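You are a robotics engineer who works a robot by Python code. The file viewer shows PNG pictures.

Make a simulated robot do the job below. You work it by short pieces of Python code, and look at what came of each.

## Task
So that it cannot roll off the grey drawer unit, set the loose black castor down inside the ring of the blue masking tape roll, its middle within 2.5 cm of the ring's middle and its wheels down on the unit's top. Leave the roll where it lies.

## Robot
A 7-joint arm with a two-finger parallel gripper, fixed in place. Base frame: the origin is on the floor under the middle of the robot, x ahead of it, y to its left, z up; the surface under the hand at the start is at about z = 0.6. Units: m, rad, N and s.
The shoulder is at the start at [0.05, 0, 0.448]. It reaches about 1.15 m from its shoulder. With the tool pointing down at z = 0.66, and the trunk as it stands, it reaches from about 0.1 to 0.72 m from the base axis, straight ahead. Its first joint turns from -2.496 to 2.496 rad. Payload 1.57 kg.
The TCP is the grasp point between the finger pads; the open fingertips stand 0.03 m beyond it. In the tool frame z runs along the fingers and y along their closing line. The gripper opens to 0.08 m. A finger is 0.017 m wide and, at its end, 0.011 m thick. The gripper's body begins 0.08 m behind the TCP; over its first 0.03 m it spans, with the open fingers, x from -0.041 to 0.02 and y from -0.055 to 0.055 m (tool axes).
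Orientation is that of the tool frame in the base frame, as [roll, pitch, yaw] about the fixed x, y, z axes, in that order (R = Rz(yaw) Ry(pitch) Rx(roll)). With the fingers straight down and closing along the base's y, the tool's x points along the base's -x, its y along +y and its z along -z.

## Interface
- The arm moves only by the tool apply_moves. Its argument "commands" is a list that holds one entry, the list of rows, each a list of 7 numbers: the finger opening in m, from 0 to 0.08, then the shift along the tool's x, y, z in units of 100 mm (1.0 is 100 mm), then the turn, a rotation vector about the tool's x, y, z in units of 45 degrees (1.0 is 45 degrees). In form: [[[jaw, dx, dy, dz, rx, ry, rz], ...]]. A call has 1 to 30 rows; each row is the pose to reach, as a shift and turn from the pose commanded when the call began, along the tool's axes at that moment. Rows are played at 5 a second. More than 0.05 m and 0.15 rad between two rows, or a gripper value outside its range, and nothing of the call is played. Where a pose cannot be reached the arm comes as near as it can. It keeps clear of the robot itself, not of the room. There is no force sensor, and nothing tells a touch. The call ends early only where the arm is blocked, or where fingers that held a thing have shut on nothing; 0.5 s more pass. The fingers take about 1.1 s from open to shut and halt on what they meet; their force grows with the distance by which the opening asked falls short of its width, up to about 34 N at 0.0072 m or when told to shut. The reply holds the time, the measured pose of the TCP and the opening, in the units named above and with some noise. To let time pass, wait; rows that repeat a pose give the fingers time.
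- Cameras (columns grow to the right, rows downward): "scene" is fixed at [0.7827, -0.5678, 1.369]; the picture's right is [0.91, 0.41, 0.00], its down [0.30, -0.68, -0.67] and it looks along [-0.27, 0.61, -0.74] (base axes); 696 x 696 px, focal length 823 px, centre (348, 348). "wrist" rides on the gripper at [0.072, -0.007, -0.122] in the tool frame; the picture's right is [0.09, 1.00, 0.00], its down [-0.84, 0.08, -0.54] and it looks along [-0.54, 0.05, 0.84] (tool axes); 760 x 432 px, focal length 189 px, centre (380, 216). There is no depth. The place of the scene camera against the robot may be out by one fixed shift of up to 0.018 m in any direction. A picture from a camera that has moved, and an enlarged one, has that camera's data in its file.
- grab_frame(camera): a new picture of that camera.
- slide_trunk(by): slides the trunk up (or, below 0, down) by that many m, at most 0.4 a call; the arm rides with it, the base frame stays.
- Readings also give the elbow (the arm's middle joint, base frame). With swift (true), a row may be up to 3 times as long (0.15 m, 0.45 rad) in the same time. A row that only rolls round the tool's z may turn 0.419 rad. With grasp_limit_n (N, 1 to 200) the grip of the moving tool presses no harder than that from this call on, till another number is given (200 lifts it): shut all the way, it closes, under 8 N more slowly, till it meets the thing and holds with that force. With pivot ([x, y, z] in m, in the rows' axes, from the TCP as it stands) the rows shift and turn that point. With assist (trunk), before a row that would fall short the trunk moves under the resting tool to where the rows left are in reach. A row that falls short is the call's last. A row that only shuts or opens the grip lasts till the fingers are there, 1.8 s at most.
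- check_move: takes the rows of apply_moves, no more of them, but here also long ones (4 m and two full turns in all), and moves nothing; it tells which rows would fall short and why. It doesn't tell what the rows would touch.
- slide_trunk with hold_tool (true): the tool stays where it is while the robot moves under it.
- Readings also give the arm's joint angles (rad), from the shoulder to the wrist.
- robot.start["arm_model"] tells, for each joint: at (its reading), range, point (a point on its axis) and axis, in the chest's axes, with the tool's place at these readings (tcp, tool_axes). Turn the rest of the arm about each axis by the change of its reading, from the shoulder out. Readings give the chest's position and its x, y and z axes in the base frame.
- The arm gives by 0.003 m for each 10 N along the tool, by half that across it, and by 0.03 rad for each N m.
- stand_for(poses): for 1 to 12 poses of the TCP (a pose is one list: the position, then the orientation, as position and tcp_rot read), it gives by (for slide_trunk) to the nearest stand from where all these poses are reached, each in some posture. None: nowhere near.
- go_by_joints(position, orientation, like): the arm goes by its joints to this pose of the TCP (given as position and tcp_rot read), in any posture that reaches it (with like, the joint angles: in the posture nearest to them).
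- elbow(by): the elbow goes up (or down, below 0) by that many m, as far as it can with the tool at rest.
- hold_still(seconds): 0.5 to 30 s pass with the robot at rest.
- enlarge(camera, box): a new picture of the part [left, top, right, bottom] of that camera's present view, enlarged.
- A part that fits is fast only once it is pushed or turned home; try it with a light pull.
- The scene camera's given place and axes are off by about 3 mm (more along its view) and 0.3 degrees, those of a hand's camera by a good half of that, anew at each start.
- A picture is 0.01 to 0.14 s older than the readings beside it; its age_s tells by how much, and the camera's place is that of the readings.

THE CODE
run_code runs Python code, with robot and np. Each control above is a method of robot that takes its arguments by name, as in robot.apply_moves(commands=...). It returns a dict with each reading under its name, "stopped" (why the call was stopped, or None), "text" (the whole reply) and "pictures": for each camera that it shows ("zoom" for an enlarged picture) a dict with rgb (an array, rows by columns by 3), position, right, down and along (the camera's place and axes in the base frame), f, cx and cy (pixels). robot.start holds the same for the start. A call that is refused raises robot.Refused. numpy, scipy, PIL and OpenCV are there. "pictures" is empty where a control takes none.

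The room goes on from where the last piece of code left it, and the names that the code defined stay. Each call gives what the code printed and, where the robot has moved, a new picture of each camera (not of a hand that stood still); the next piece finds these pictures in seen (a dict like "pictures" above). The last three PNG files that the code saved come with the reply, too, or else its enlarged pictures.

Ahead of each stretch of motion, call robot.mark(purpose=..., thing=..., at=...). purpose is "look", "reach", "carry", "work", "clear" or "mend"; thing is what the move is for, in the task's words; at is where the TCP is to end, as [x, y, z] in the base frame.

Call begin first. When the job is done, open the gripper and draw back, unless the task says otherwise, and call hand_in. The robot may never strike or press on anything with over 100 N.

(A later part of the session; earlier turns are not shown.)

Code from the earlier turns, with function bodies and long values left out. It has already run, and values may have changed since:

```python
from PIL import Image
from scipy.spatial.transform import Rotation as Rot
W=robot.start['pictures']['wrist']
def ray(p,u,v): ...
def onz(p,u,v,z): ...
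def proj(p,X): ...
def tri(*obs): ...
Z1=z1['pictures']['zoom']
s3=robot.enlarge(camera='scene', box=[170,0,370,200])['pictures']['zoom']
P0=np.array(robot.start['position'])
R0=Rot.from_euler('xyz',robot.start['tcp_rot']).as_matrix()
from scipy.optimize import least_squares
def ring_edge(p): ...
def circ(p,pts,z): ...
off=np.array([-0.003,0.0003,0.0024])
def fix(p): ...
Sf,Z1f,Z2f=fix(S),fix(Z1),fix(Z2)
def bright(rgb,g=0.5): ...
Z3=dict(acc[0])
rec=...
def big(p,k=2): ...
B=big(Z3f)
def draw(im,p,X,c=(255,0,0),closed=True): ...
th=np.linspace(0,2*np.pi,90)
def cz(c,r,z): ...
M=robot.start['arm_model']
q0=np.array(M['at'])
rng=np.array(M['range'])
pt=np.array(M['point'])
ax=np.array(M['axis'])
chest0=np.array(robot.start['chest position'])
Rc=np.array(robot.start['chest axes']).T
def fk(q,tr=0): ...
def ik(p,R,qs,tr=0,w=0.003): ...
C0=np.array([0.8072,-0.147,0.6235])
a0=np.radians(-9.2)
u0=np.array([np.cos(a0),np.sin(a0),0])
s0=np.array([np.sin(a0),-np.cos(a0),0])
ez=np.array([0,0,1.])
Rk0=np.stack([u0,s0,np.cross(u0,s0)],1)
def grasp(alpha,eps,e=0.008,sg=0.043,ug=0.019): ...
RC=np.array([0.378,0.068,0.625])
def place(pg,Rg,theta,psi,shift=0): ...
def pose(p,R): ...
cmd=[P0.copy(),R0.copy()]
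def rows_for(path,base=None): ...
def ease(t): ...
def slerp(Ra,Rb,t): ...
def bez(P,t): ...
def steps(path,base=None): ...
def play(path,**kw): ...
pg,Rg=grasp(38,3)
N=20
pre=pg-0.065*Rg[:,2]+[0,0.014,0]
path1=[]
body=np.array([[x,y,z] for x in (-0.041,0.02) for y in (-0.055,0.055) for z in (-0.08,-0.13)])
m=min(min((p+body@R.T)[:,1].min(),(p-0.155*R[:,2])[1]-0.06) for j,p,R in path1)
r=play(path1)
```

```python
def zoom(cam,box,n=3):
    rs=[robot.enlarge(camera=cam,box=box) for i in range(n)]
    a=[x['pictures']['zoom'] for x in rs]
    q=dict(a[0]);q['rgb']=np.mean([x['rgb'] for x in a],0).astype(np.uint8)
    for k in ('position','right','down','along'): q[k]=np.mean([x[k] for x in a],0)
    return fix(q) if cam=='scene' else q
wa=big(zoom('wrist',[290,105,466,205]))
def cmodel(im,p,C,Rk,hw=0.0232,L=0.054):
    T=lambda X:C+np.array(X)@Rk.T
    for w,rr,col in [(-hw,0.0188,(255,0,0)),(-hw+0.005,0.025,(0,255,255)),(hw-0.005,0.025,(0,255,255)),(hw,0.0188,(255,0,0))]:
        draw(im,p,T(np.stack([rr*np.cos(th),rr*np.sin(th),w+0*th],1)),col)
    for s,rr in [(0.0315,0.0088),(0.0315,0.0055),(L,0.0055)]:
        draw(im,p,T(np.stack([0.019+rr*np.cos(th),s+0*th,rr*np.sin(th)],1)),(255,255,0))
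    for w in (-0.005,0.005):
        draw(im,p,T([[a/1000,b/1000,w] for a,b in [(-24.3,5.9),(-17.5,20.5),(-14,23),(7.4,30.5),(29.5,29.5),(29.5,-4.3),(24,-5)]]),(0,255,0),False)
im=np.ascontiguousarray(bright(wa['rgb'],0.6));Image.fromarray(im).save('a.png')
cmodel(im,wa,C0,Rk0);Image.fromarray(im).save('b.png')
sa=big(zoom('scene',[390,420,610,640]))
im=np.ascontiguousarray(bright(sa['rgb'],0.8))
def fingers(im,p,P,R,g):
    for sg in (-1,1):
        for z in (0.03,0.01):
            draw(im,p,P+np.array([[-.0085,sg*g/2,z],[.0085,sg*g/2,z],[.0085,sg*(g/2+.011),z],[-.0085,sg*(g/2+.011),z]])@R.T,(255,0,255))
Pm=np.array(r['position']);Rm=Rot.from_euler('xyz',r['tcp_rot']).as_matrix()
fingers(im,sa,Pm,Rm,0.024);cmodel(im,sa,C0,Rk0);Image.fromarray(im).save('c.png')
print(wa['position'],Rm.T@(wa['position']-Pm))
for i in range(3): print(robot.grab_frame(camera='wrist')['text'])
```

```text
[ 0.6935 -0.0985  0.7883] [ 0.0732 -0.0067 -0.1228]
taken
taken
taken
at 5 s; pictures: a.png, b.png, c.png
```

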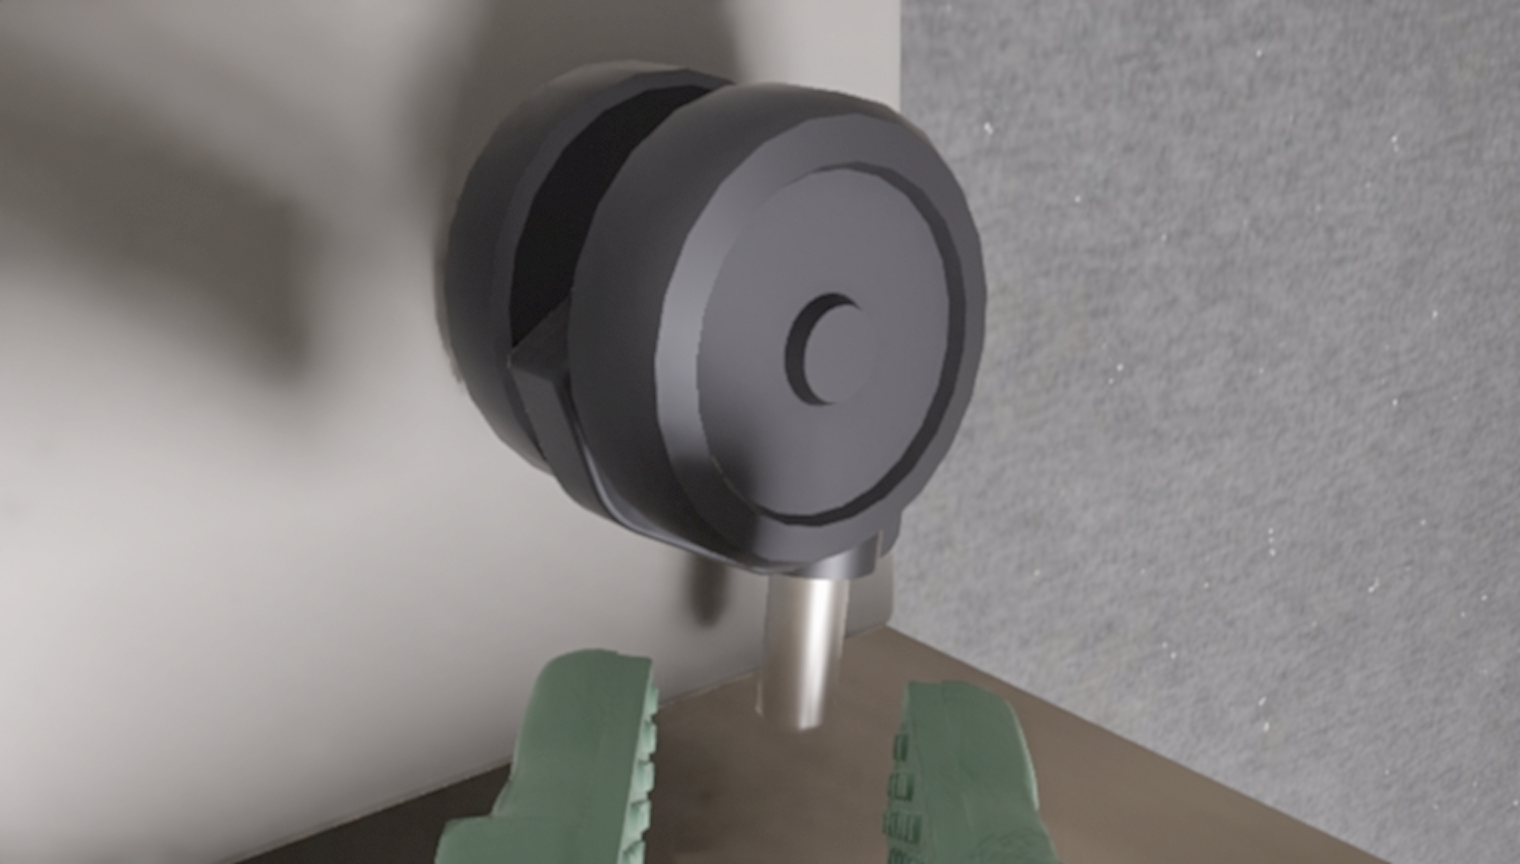

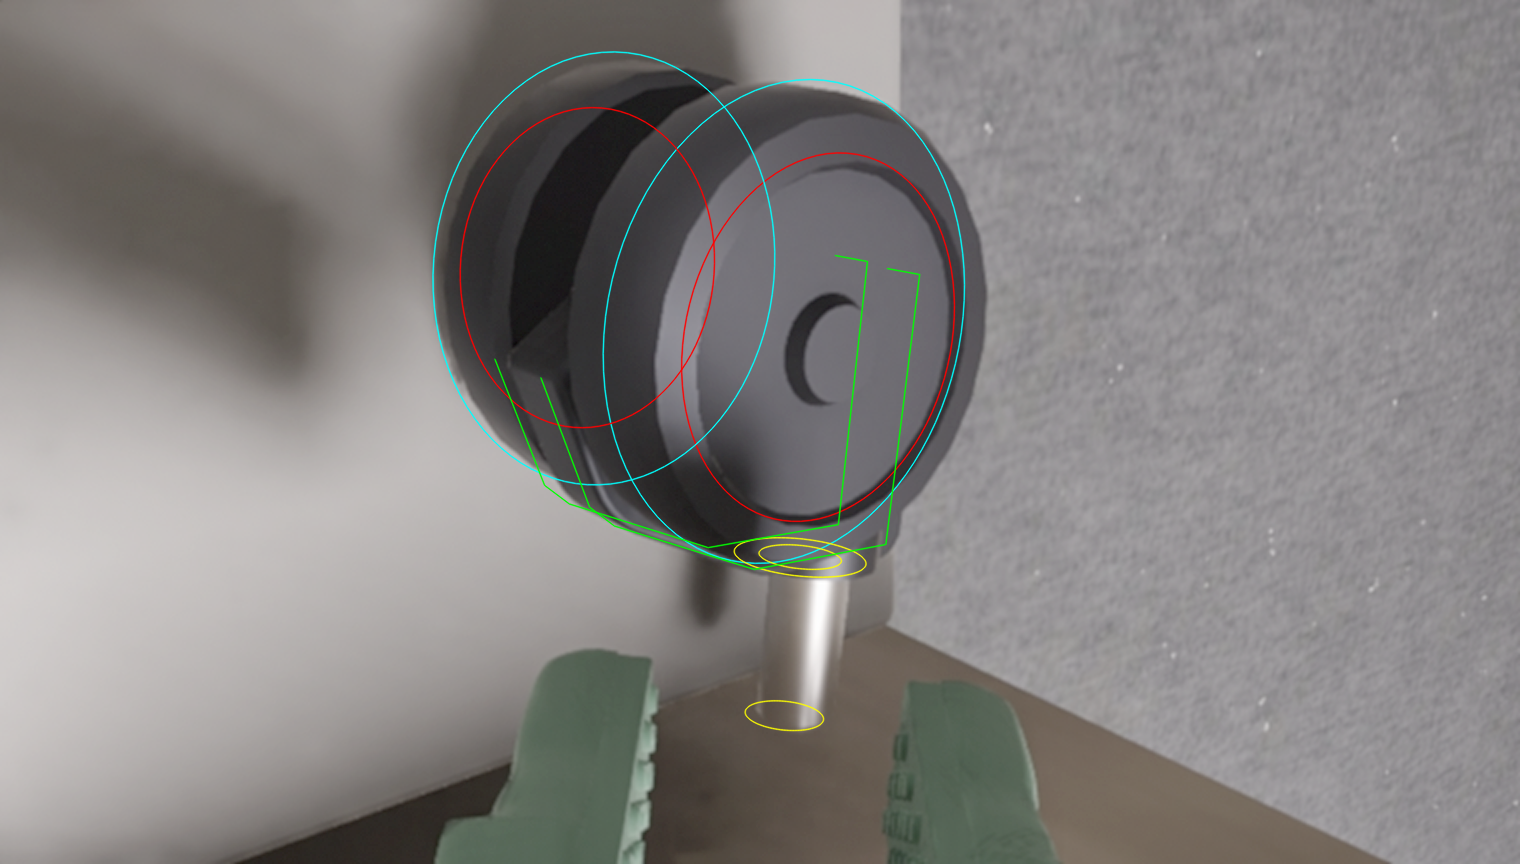

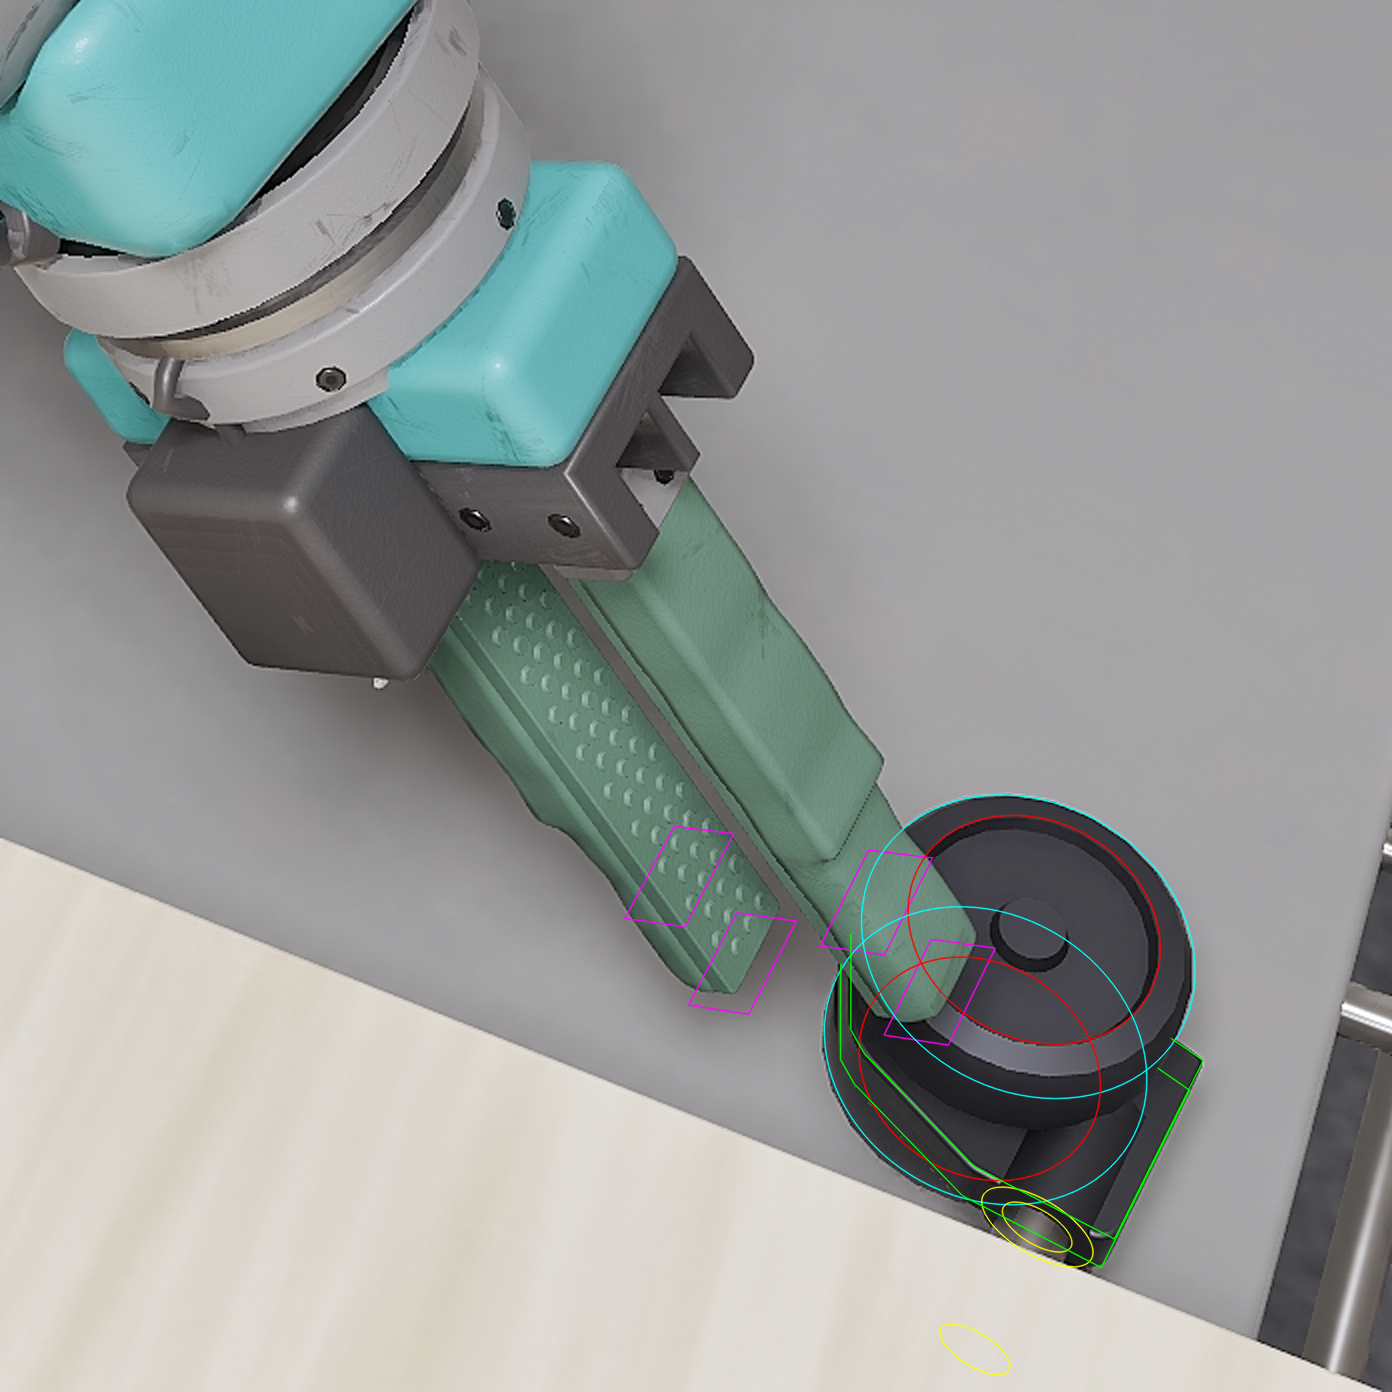

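```python
ws=[robot.grab_frame(camera='wrist')['pictures']['wrist'] for i in range(6)]
print([w['position'] for w in ws],[w['along'] for w in ws])
# camera in tool frame
def camR(p): return np.stack([p['right'],p['down'],p['along']],1)
print(R0.T@(W['position']-P0),R0.T@camR(W),Rm.T@camR(wa),sep='\n')
wr=r['pictures']['wrist'];print(Rm.T@(wr['position']-Pm),Rm.T@camR(wr))
im=np.ascontiguousarray(bright(wa['rgb'],0.6));fingers(im,wa,Pm,Rm,0.024)
recw=[(846,163),(890,172),(930,205),(957,255),(965,305),(955,380),(925,455),(880,505),(812,525),(765,513),(725,478),(701,420),(698,365),(712,295),(742,228),(790,180)]
for z in [0.642,0.644,0.646,0.648]: print(z,circ(wa,recw,z),circ(Z1,rec,z))
print(tri((wa,837,352),(big(Z3),745,491)))
print(tri((wa,837,352),(B,745,491)))
Image.fromarray(im).save('a.png')
# fingertip corners in scene
for t,uv in [([0.0085,-0.012,0.03],(782,905)),([-0.0085,-0.012,0.03],(735,994))]:
    X=Pm+Rm@t;o,d=ray(sa,*uv);print((X-o)-d*((X-o)@d))
print('tip',Rm.T@(tri((sa,782,905),(wa,654,659))[0]-Pm))
```

```text
[array([ 0.6935, -0.0985,  0.7883]), array([ 0.6935, -0.0985,  0.7883]), array([ 0.6935, -0.0985,  0.7883]), array([ 0.6935, -0.0985,  0.7883]), array([ 0.6935, -0.0985,  0.7883]), array([ 0.6935, -0.0985,  0.7883])] [array([ 0.4818, -0.5797, -0.6571]), array([ 0.4818, -0.5797, -0.6571]), array([ 0.4818, -0.5797, -0.6571]), array([ 0.4818, -0.5797, -0.6571]), array([ 0.4818, -0.5797, -0.6571]), array([ 0.4818, -0.5797, -0.6571])]
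[ 0.073 -0.007 -0.122]
[[ 0.0932 -0.837  -0.5393]
 [ 0.9957  0.0777  0.0512]
 [-0.001  -0.5417  0.8406]]
[[ 0.0928 -0.836  -0.5408]
 [ 0.9957  0.0782  0.0502]
 [ 0.0003 -0.5431  0.8396]]
Traceback (most recent call last):
  File "code10", line 6, in <module>
    wr=r['pictures']['wrist'];print(Rm.T@(wr['position']-Pm),Rm.T@camR(wr))
       ~~~~~~~~~~~~~^^^^^^^^^
KeyError: 'wrist'
at 5 s; pictures: none, as the robot has not moved
```

```python
im=np.ascontiguousarray(bright(wa['rgb'],0.6));fingers(im,wa,Pm,Rm,0.024)
recw=[(846,163),(890,172),(930,205),(957,255),(965,305),(955,380),(925,455),(880,505),(812,525),(765,513),(725,478),(701,420),(698,365),(712,295),(742,228),(790,180)]
for z in [0.642,0.644,0.646,0.648]: print(z,circ(wa,recw,z),circ(Z1,rec,z))
print(tri((wa,837,352),(big(Z3),745,491)))
print(tri((wa,837,352),(B,745,491)))
Image.fromarray(im).save('a.png')
for t,uv in [([0.0085,-0.012,0.03],(782,905)),([-0.0085,-0.012,0.03],(735,994))]:
    X=Pm+Rm@t;o,d=ray(sa,*uv);print((X-o)-d*((X-o)@d))
print('tip',Rm.T@(tri((sa,782,905),(wa,654,659))[0]-Pm))
for z in (0.621,0.6235): print([onz(wa,*uv,z) for uv in [(810,562),(794,715)]])
print('corner',onz(wa,890,625,0.6))
```

```text
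0.642 (array([ 0.8129, -0.1499,  0.0194]), np.float64(0.00023856867796453617)) (array([ 0.8103, -0.1464,  0.0189]), np.float64(0.00020742153496850727))
0.644 (array([ 0.8113, -0.1492,  0.0191]), np.float64(0.00023530731531294104)) (array([ 0.8102, -0.1476,  0.0188]), np.float64(0.00020685091176362173))
0.646 (array([ 0.8096, -0.1485,  0.0188]), np.float64(0.00023204595266135047)) (array([ 0.8102, -0.1487,  0.0188]), np.float64(0.00020628028855876156))
0.648 (array([ 0.808 , -0.1478,  0.0186]), np.float64(0.00022878459000975427)) (array([ 0.8101, -0.1499,  0.0187]), np.float64(0.00020570966535390068))
(array([ 0.81  , -0.1483,  0.6454]), [np.float64(0.00011976071744492963), np.float64(0.00011976071744490861)])
(array([ 0.8074, -0.1477,  0.648 ]), [np.float64(0.0004121791243130922), np.float64(0.00041217912431325027)])
[ 0.0025 -0.0012 -0.0007]
[ 0.0026 -0.0017 -0.0009]
tip [ 0.0096 -0.0133  0.028 ]
[array([ 0.8246, -0.1837,  0.621 ]), array([ 0.821 , -0.2056,  0.621 ])]
[array([ 0.8226, -0.1824,  0.6235]), array([ 0.8191, -0.204 ,  0.6235])]
corner [ 0.8573 -0.2096  0.6   ]
at 5 s; pictures: a.png
```

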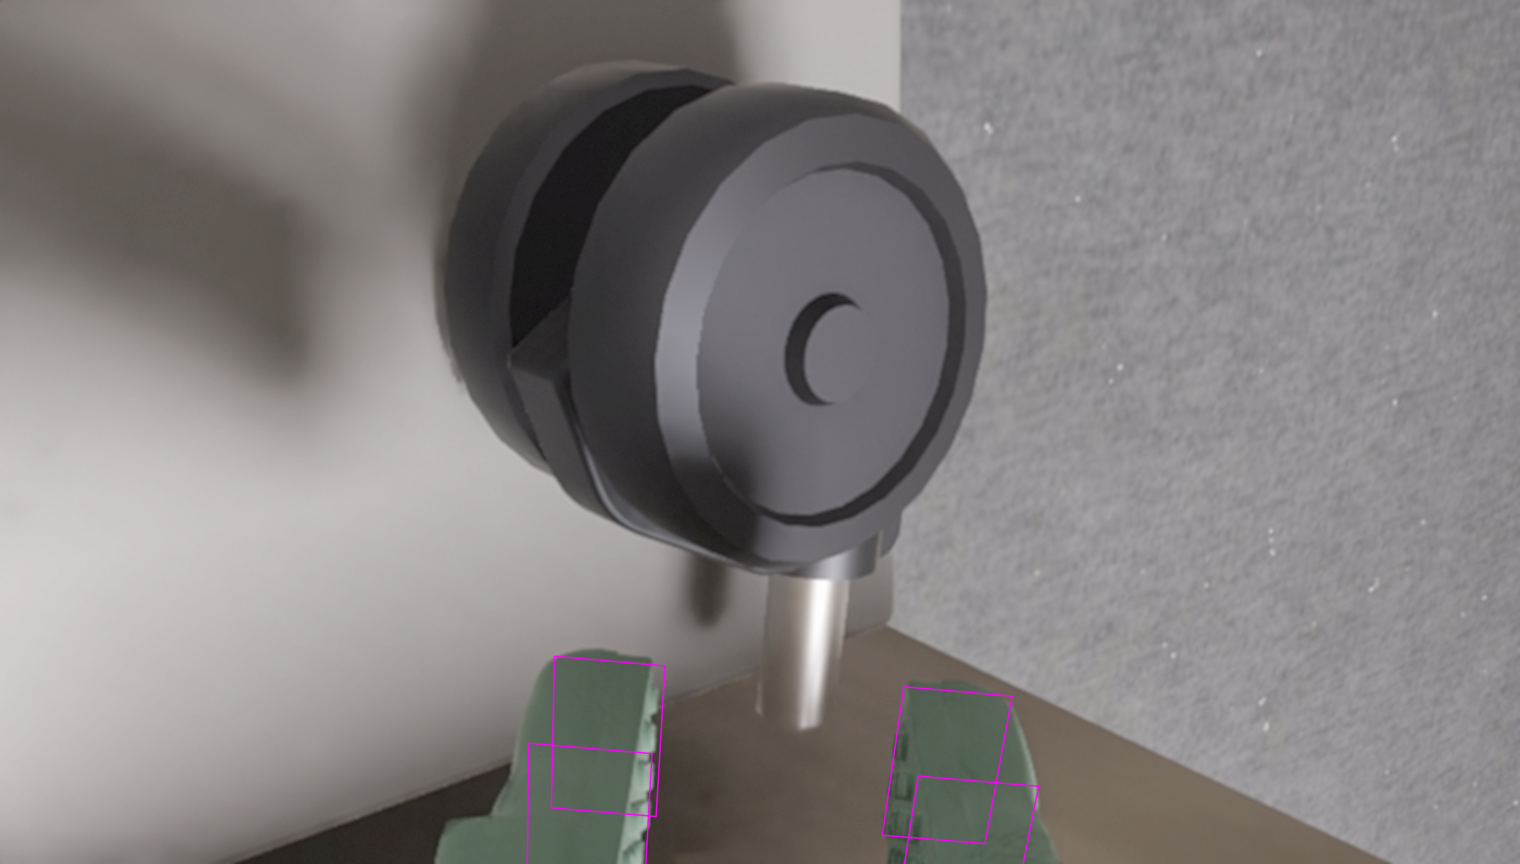

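```python
C0=np.array([0.810,-0.1485,0.6228])
pg,Rg=grasp(38,3,e=0.008,sg=0.043,ug=0.0188)
err=np.array([-0.0016,-0.0029,0.0004])
pgc=pg-err+0.0003*Rg[:,1]
z=Rg[:,2]
path2=[(0.02,bez([cmd[0],pgc-0.056*z,pgc-0.045*z,pgc],ease(i/10)),Rg) for i in range(1,11)]
for j,p,R in path2:
    tips=p+err+np.array([[0.0085,y,0.03] for y in (-0.021,-0.01,0.01,0.021)])@R.T
    print(((tips-C0)@Rk0*1000).round(0).tolist(),tips[:,2].min().round(4))
print(robot.check_move(commands=[rows_for(path2)])['text'])
robot.mark(purpose='reach',thing='black castor',at=pg.tolist())
r=play(path2);print(pg)
wb=big(zoom('wrist',[250,80,510,228]))
im=np.ascontiguousarray(bright(wb['rgb'],0.6));cmodel(im,wb,C0,Rk0,hw=0.0228);Image.fromarray(im).save('b.png')
```

```text
[[-38.0, 27.0, -33.0], [-30.0, 27.0, -39.0], [-14.0, 27.0, -52.0], [-5.0, 27.0, -59.0]] 0.6555
[[-36.0, 29.0, -31.0], [-27.0, 29.0, -38.0], [-11.0, 29.0, -50.0], [-3.0, 29.0, -57.0]] 0.6536
[[-32.0, 32.0, -28.0], [-23.0, 32.0, -35.0], [-8.0, 32.0, -47.0], [1.0, 32.0, -54.0]] 0.6506
[[-27.0, 34.0, -24.0], [-19.0, 34.0, -30.0], [-3.0, 34.0, -43.0], [6.0, 34.0, -49.0]] 0.6463
[[-22.0, 35.0, -18.0], [-13.0, 35.0, -24.0], [2.0, 35.0, -37.0], [11.0, 35.0, -43.0]] 0.6404
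[[-15.0, 35.0, -10.0], [-7.0, 35.0, -17.0], [9.0, 35.0, -29.0], [18.0, 35.0, -36.0]] 0.6327
[[-8.0, 35.0, -1.0], [1.0, 35.0, -8.0], [16.0, 35.0, -20.0], [25.0, 35.0, -27.0]] 0.6236
[[-1.0, 35.0, 8.0], [8.0, 35.0, 2.0], [24.0, 35.0, -11.0], [32.0, 35.0, -17.0]] 0.6143
[[5.0, 34.0, 16.0], [14.0, 34.0, 9.0], [29.0, 34.0, -3.0], [38.0, 34.0, -10.0]] 0.607
[[7.0, 34.0, 19.0], [16.0, 34.0, 12.0], [32.0, 34.0, -0.0], [40.0, 34.0, -7.0]] 0.6041
every row is in reach
time: 7.4
position: [0.808, -0.1912, 0.6387]
tcp_rot: [2.479, -0.048, 1.444]
gripper_width: 0.0199
joint angles: [0.176, 0.243, 0.091, 0.243, 0.047, 0.264, 1.349]
elbow: [0.4235, -0.1194, 0.9002]
joints allow a turn about the tool's z of: [1.571, -4.363]
trunk travel left (down, up): [-0.168, 0.042]
chest position: [0.0004, -0.0007, 0.5329]
chest axes: [[1.0, 0.0, -0.0025], [0.0, 1.0, -0.0001], [0.0025, 0.0001, 1.0]]
err [-0.002  -0.0011 -0.0012] [0.0069 0.0004 0.0016]
[ 0.8081 -0.1929  0.6401]
at 7 s; pictures: scene, wrist, b.png
```

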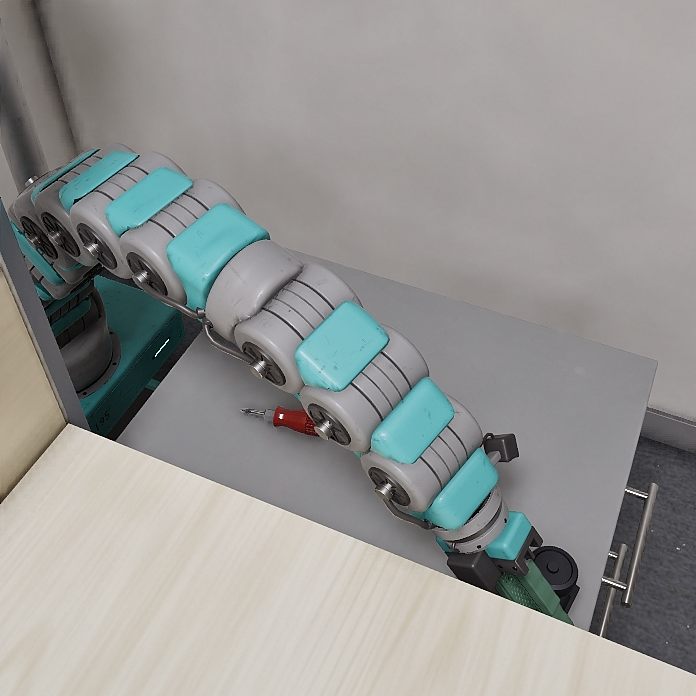

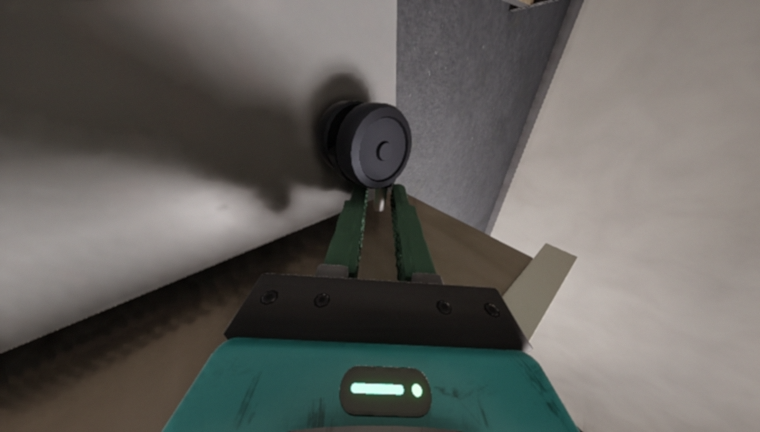

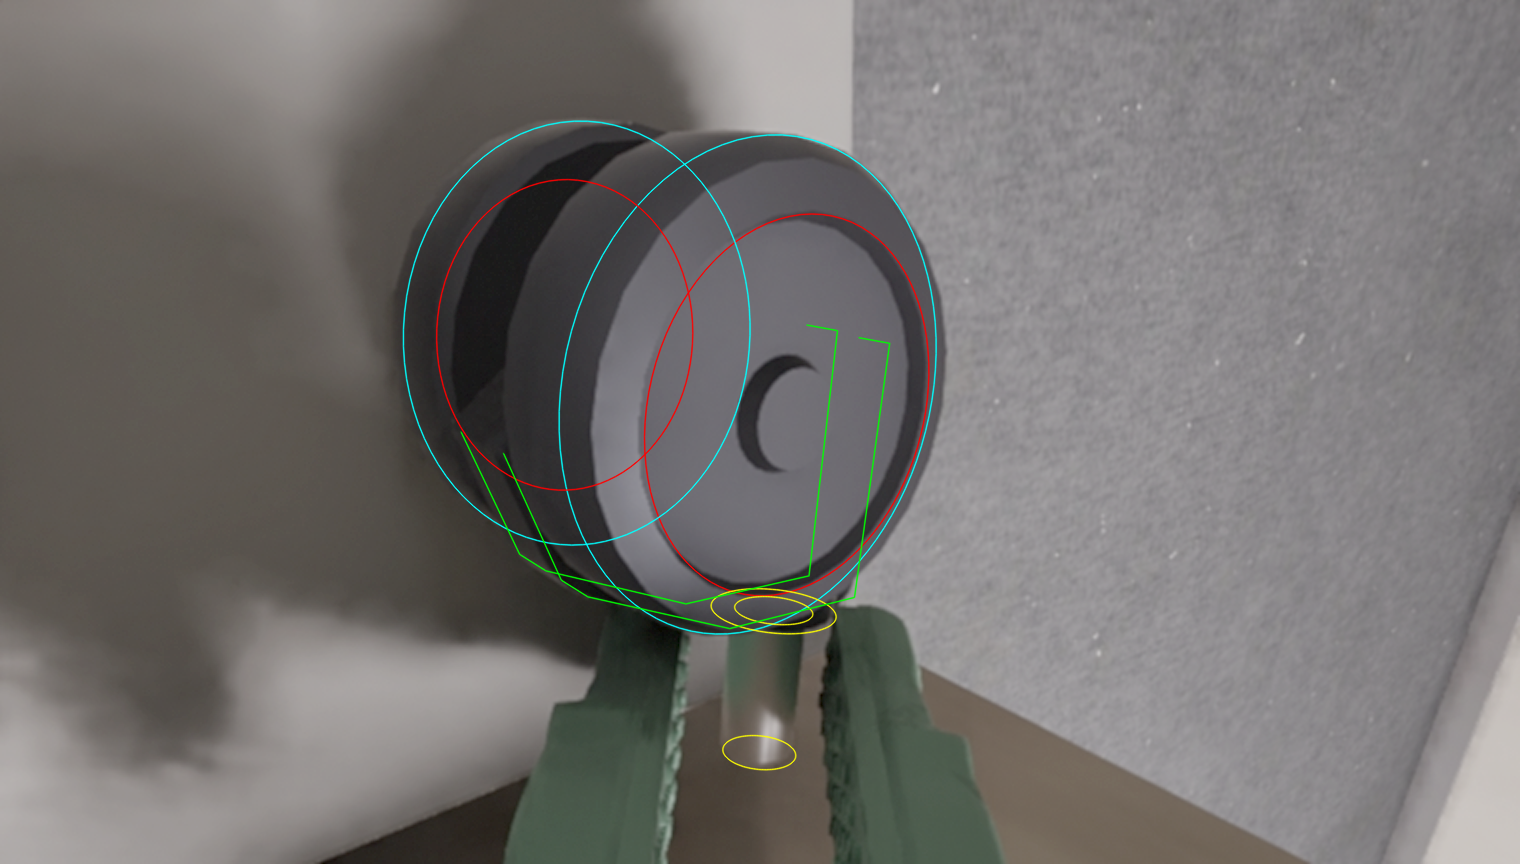

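```python
pc=cmd[0]+0.0012*Rg[:,1]
robot.mark(purpose='reach',thing='black castor',at=pg.tolist())
r=play([(0.0,pc,Rg)],grasp_limit_n=28)
wb=big(zoom('wrist',[250,80,510,228]))
im=np.ascontiguousarray(bright(wb['rgb'],0.6));cmodel(im,wb,C0,Rk0,hw=0.0228);Image.fromarray(im).save('b.png')
```

```text
time: 8.3
position: [0.809, -0.1916, 0.6405]
tcp_rot: [2.483, -0.048, 1.445]
gripper_width: 0.0093
joint angles: [0.175, 0.244, 0.091, 0.239, 0.047, 0.267, 1.351]
elbow: [0.4243, -0.121, 0.8975]
joints allow a turn about the tool's z of: [1.571, -4.363]
trunk travel left (down, up): [-0.168, 0.042]
chest position: [0.0004, -0.0007, 0.5329]
chest axes: [[1.0, 0.0, -0.0025], [0.0, 1.0, 0.0], [0.0025, 0.0, 1.0]]
err [-0.0019 -0.0014 -0.0001] [0.0074 0.0044 0.0028]
at 8 s; pictures: scene, wrist, b.png
```

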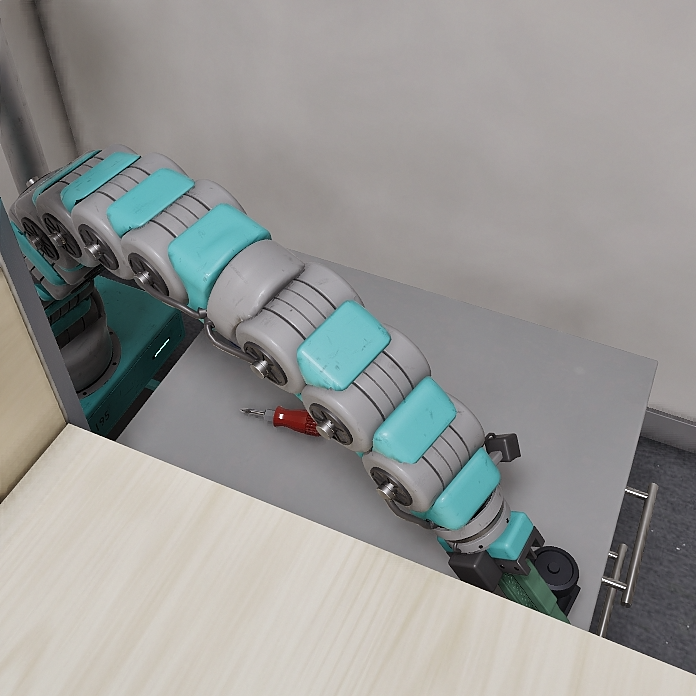

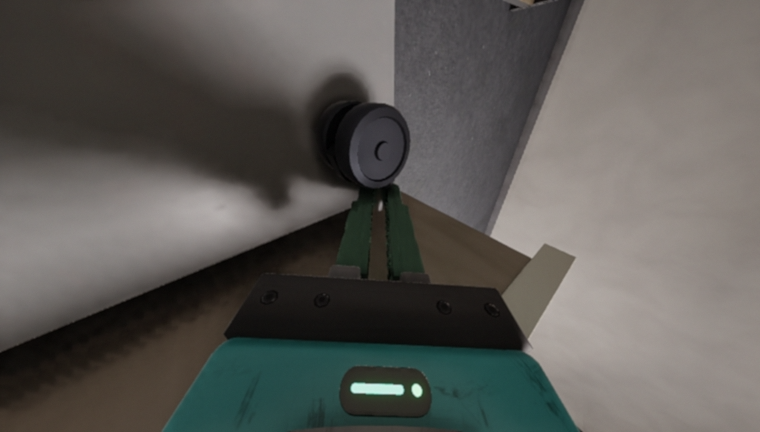

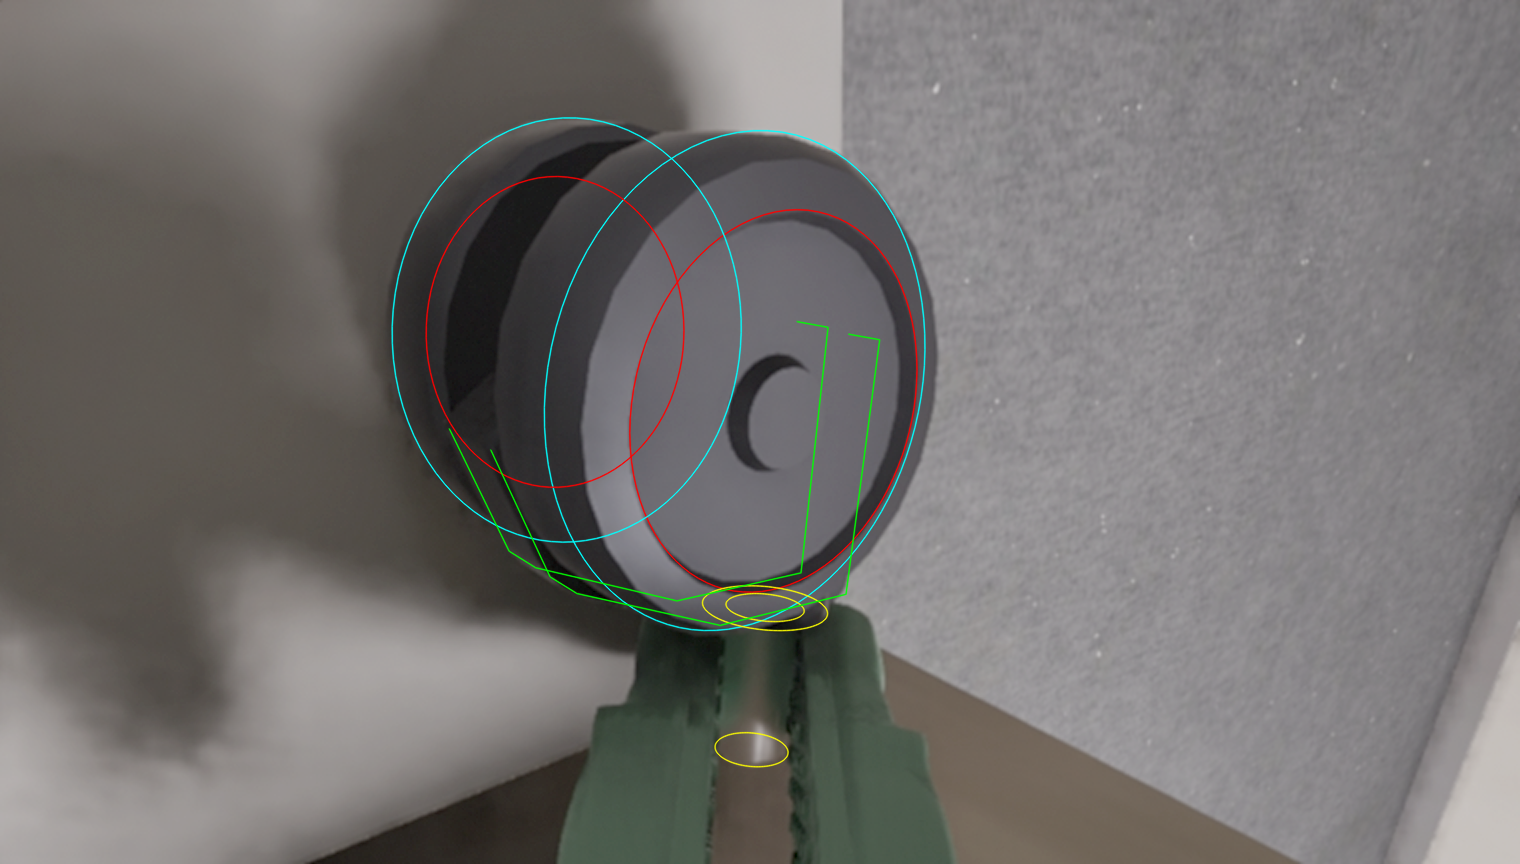

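```python
def tool_from_cam(p):
    Rt=camR(p)@(R0.T@camR(W)).T
    Rt=Rot.from_matrix(Rt).as_matrix()
    return p['position']-Rt@(R0.T@(W['position']-P0)),Rt
def meas(r,p):
    a,A=np.array(r['position']),Rot.from_euler('xyz',r['tcp_rot']).as_matrix()
    b,Bm=tool_from_cam(p)
    return (a+b)/2,slerp(A,Bm,.5)
pG,RG=meas(r,wb);print(pG,r['position'])
Ct=RG.T@(C0-pG);Rkt=RG.T@Rk0;print(Ct,Rkt)
TH,PSI=21,-20
pp,Rp=place(pG,RG,TH,PSI,shift=0.001)
hov=pp+[0,0,0.042]
N=28
path3=[]
for i in range(1,N+1):
    t=ease(i/N)
    tr=ease(np.clip((i/N-0.12)/0.85,0,1))
    path3.append((0.0,bez([cmd[0],cmd[0]+[-0.015,0.02,0.09],hov+[0.1,-0.03,0.04],hov],t),slerp(Rg,Rp,tr)))
print(steps(path3),pp,Rp[:,2],'cam',pp+Rp@[0.073,-0.007,-0.122])
for j,p,R in path3[::2]:
    c=p+R@Ct;w=(R@Rkt)[2,2]
    print(p,'castor low',round(c[2]-0.0228*abs(w)-0.025*np.sqrt(max(0,1-w*w)),4),'cam',p+R@[0.073,-0.007,-0.122],'body y',(p+body@R.T)[:,1].min().round(3))
print(robot.check_move(commands=[rows_for(path3+[(0,pp,Rp),(0.03,pp-0.05*Rp[:,2]+[0,0,0.06],Rp)])])['text'])
```

```text
[ 0.8088 -0.1923  0.6404] [0.809, -0.1916, 0.6405]
[ 0.0427 -0.0156  0.0128] [[-0.0326 -0.9983 -0.0474]
 [ 0.791   0.0032 -0.6118]
 [ 0.6109 -0.0575  0.7896]]
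(np.float64(0.034393055503689055), 0.09912470893179769) [0.4047 0.077  0.6634] [ 0.2465 -0.93   -0.2726] cam [0.3429 0.2012 0.6315]
[ 0.8107 -0.19    0.6416] castor low 0.6007 cam [ 0.7396 -0.1111  0.7363] body y -0.234
[ 0.8086 -0.1877  0.649 ] castor low 0.6081 cam [ 0.7375 -0.1088  0.7437] body y -0.232
[ 0.8015 -0.1812  0.6618] castor low 0.6196 cam [ 0.7311 -0.1006  0.7556] body y -0.223
[ 0.7854 -0.1679  0.6774] castor low 0.6304 cam [ 0.7175 -0.0813  0.7676] body y -0.203
[ 0.7576 -0.1461  0.6933] castor low 0.6392 cam [ 0.6932 -0.0505  0.7769] body y -0.171
[ 0.7174 -0.1159  0.7074] castor low 0.6454 cam [ 0.657  -0.0099  0.7807] body y -0.135
[ 0.6672 -0.0797  0.718 ] castor low 0.6491 cam [0.6103 0.0364 0.7776] body y -0.091
[ 0.6114 -0.0409  0.7244] castor low 0.6506 cam [0.5567 0.0833 0.7674] body y -0.042
[ 0.5556 -0.004   0.7264] castor low 0.6505 cam [0.5016 0.1253 0.7514] body y 0.006
[0.5051 0.0274 0.7246] castor low 0.6495 cam [0.4503 0.1585 0.7319] body y 0.049
[0.4638 0.0507 0.7201] castor low 0.648 cam [0.4071 0.181  0.7117] body y 0.083
[0.4338 0.0657 0.7144] castor low 0.6461 cam [0.3748 0.1935 0.6936] body y 0.107
[0.4149 0.0736 0.7091] castor low 0.6442 cam [0.3539 0.1989 0.6803] body y 0.121
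[0.4059 0.0767 0.7059] castor low 0.6424 cam [0.344  0.2009 0.6739] body y 0.126
every row is in reach
at 8 s; pictures: scene, wrist
```

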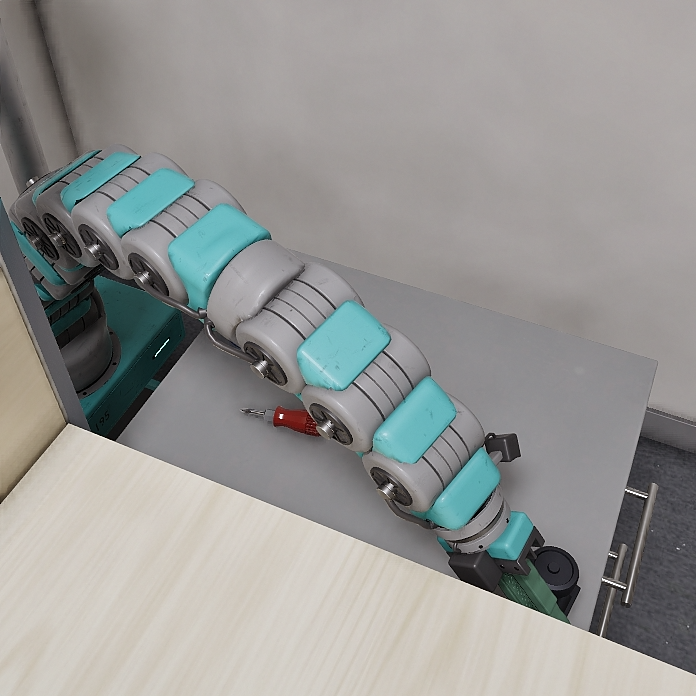

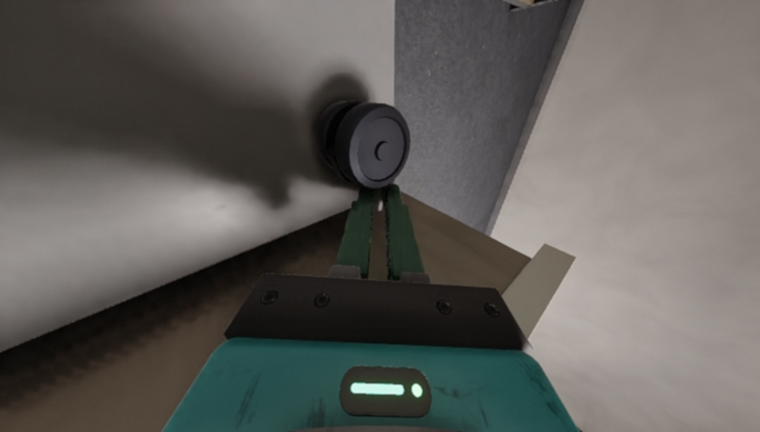

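```python
s3f=fix(s3)
def ony(p,u,v,y):
    o,d=ray(p,u,v);return o+d*(y-o[1])/d[1]
for uv in [(93,75),(135,138),(195,100),(170,15),(143,12)]:
    print(uv,[R0.T@(ony(s3f,*uv,P0[1]+y)-P0) for y in (-0.019,-0.007,0.005)])
sc=big(zoom('scene',[455,405,545,495]),1)
Rct=R0.T@camR(W);ct=R0.T@(W['position']-P0)
def box(h,z0,z1): return np.array([ct+Rct@[x,y,z] for z in (z0,z1) for x,y in [(-h,-h),(h,-h),(h,h),(-h,h)]])
hb=box(0.0115,-0.002,-0.025)
out=[]
for p,P,R in [(s3f,P0,R0),(dict(sc,position=sc['position']-off),pG,RG)]:
    im=np.ascontiguousarray(p['rgb'].copy());X=P+hb@R.T
    draw(im,p,X[:4]);draw(im,p,X[4:],(0,255,0))
    for k in range(4): draw(im,p,X[[k,k+4]],(255,255,0))
    out.append(im)
Image.fromarray(np.hstack(out)).save('a.png')
for TH_ in (21,25,28):
  for PS in (-30,-20,-10,0):
    p,R=place(pG,RG,TH_,PS);X=p+hb@R.T
    print(TH_,PS,X[X[:,2].argmin()],X[:,0].max().round(3))
```

```text
(93, 75) [array([ 0.0919, -0.0192, -0.1352]), array([ 0.1002, -0.0071, -0.1281]), array([ 0.1086,  0.0049, -0.121 ])]
(135, 138) [array([ 0.08  , -0.0191, -0.1179]), array([ 0.0881, -0.0071, -0.1105]), array([ 0.0963,  0.0049, -0.1031])]
(195, 100) [array([ 0.0572, -0.0192, -0.1345]), array([ 0.0649, -0.0072, -0.1274]), array([ 0.0727,  0.0049, -0.1203])]
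(170, 15) [array([ 0.0623, -0.0192, -0.1591]), array([ 0.0702, -0.0072, -0.1524]), array([ 0.078 ,  0.0048, -0.1458])]
(143, 12) [array([ 0.0714, -0.0192, -0.1582]), array([ 0.0794, -0.0072, -0.1515]), array([ 0.0874,  0.0048, -0.1449])]
21 -30 [0.3658 0.2271 0.6106] 0.379
21 -20 [0.3383 0.2225 0.6106] 0.354
21 -10 [0.3121 0.2133 0.6106] 0.329
21 0 [0.2878 0.1997 0.6106] 0.306
25 -30 [0.3651 0.2275 0.617 ] 0.38
25 -20 [0.3376 0.2228 0.617 ] 0.355
25 -10 [0.3113 0.2134 0.617 ] 0.33
25 0 [0.2871 0.1997 0.617 ] 0.307
28 -30 [0.3648 0.2276 0.6217] 0.381
28 -20 [0.3373 0.2229 0.6217] 0.356
28 -10 [0.311  0.2135 0.6217] 0.331
28 0 [0.2868 0.1997 0.6217] 0.308
at 8 s; pictures: a.png
```

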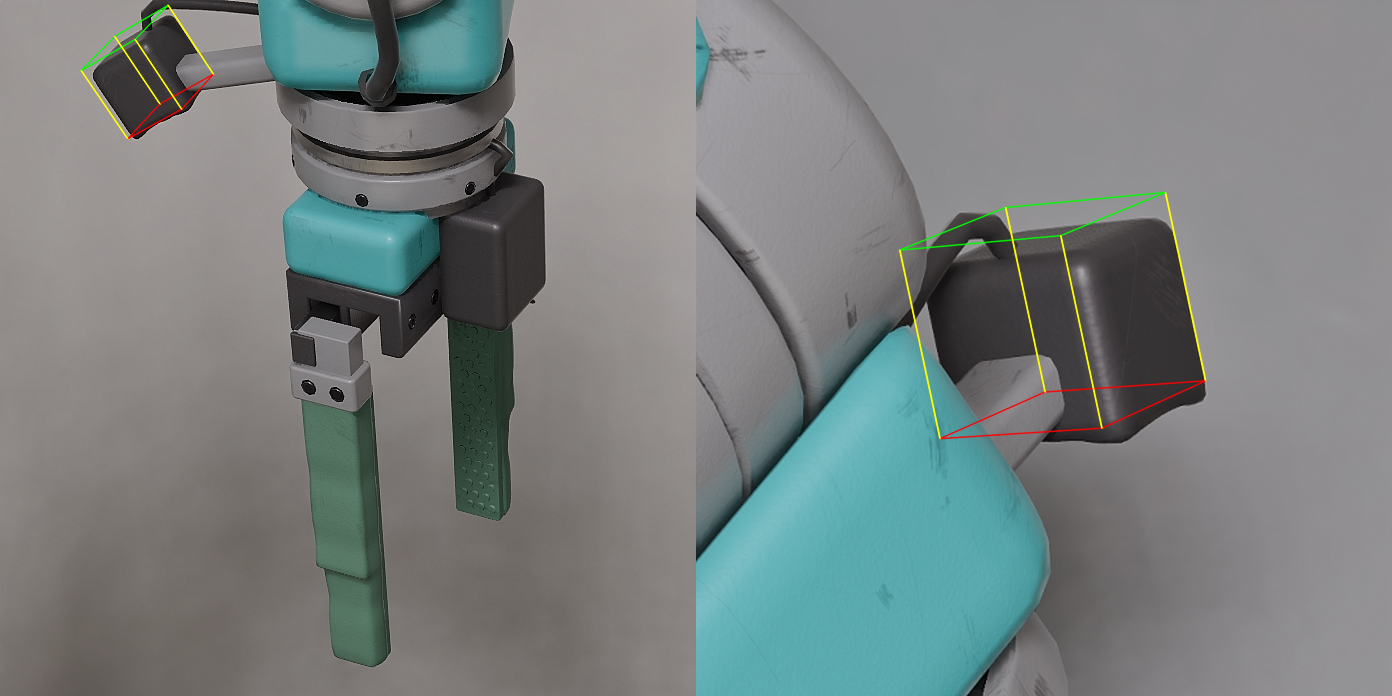

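```python
robot.mark(purpose='carry',thing='black castor',at=hov.tolist())
r=play(path3)
wc=big(zoom('wrist',[220,50,540,232]))
sd=big(zoom('scene',[194,215,344,365]))
pH,RH=meas(r,wc)
def ringm(im,p,c=RC):
    for rr,z in [(0.038,0.624),(0.0413,0.624),(0.056,0.624),(0.056,0.6)]: draw(im,p,cz(c,rr,z),(255,0,255))
for p,n in [(wc,'a.png'),(sd,'b.png')]:
    im=np.ascontiguousarray(bright(p['rgb'],0.6));cmodel(im,p,pH+RH@Ct,RH@Rkt,hw=0.0228);ringm(im,p);Image.fromarray(im).save(n)
```

```text
time: 15.0
position: [0.4038, 0.0766, 0.7057]
tcp_rot: [-2.346, 1.162, 2.668]
gripper_width: 0.0092
joint angles: [-0.595, 0.072, -0.51, 0.461, -0.185, 0.52, 1.63]
elbow: [0.1228, 0.2906, 0.8714]
joints allow a turn about the tool's z of: [0.175, -5.061]
trunk travel left (down, up): [-0.168, 0.042]
chest position: [0.0005, 0.0015, 0.533]
chest axes: [[1.0, 0.0, -0.0004], [0.0, 1.0, -0.0026], [0.0004, 0.0026, 1.0]]
err [-0.0009 -0.0004  0.0003] [0.0046 0.0054 0.0007]
at 15 s; pictures: scene, wrist, a.png, b.png
```

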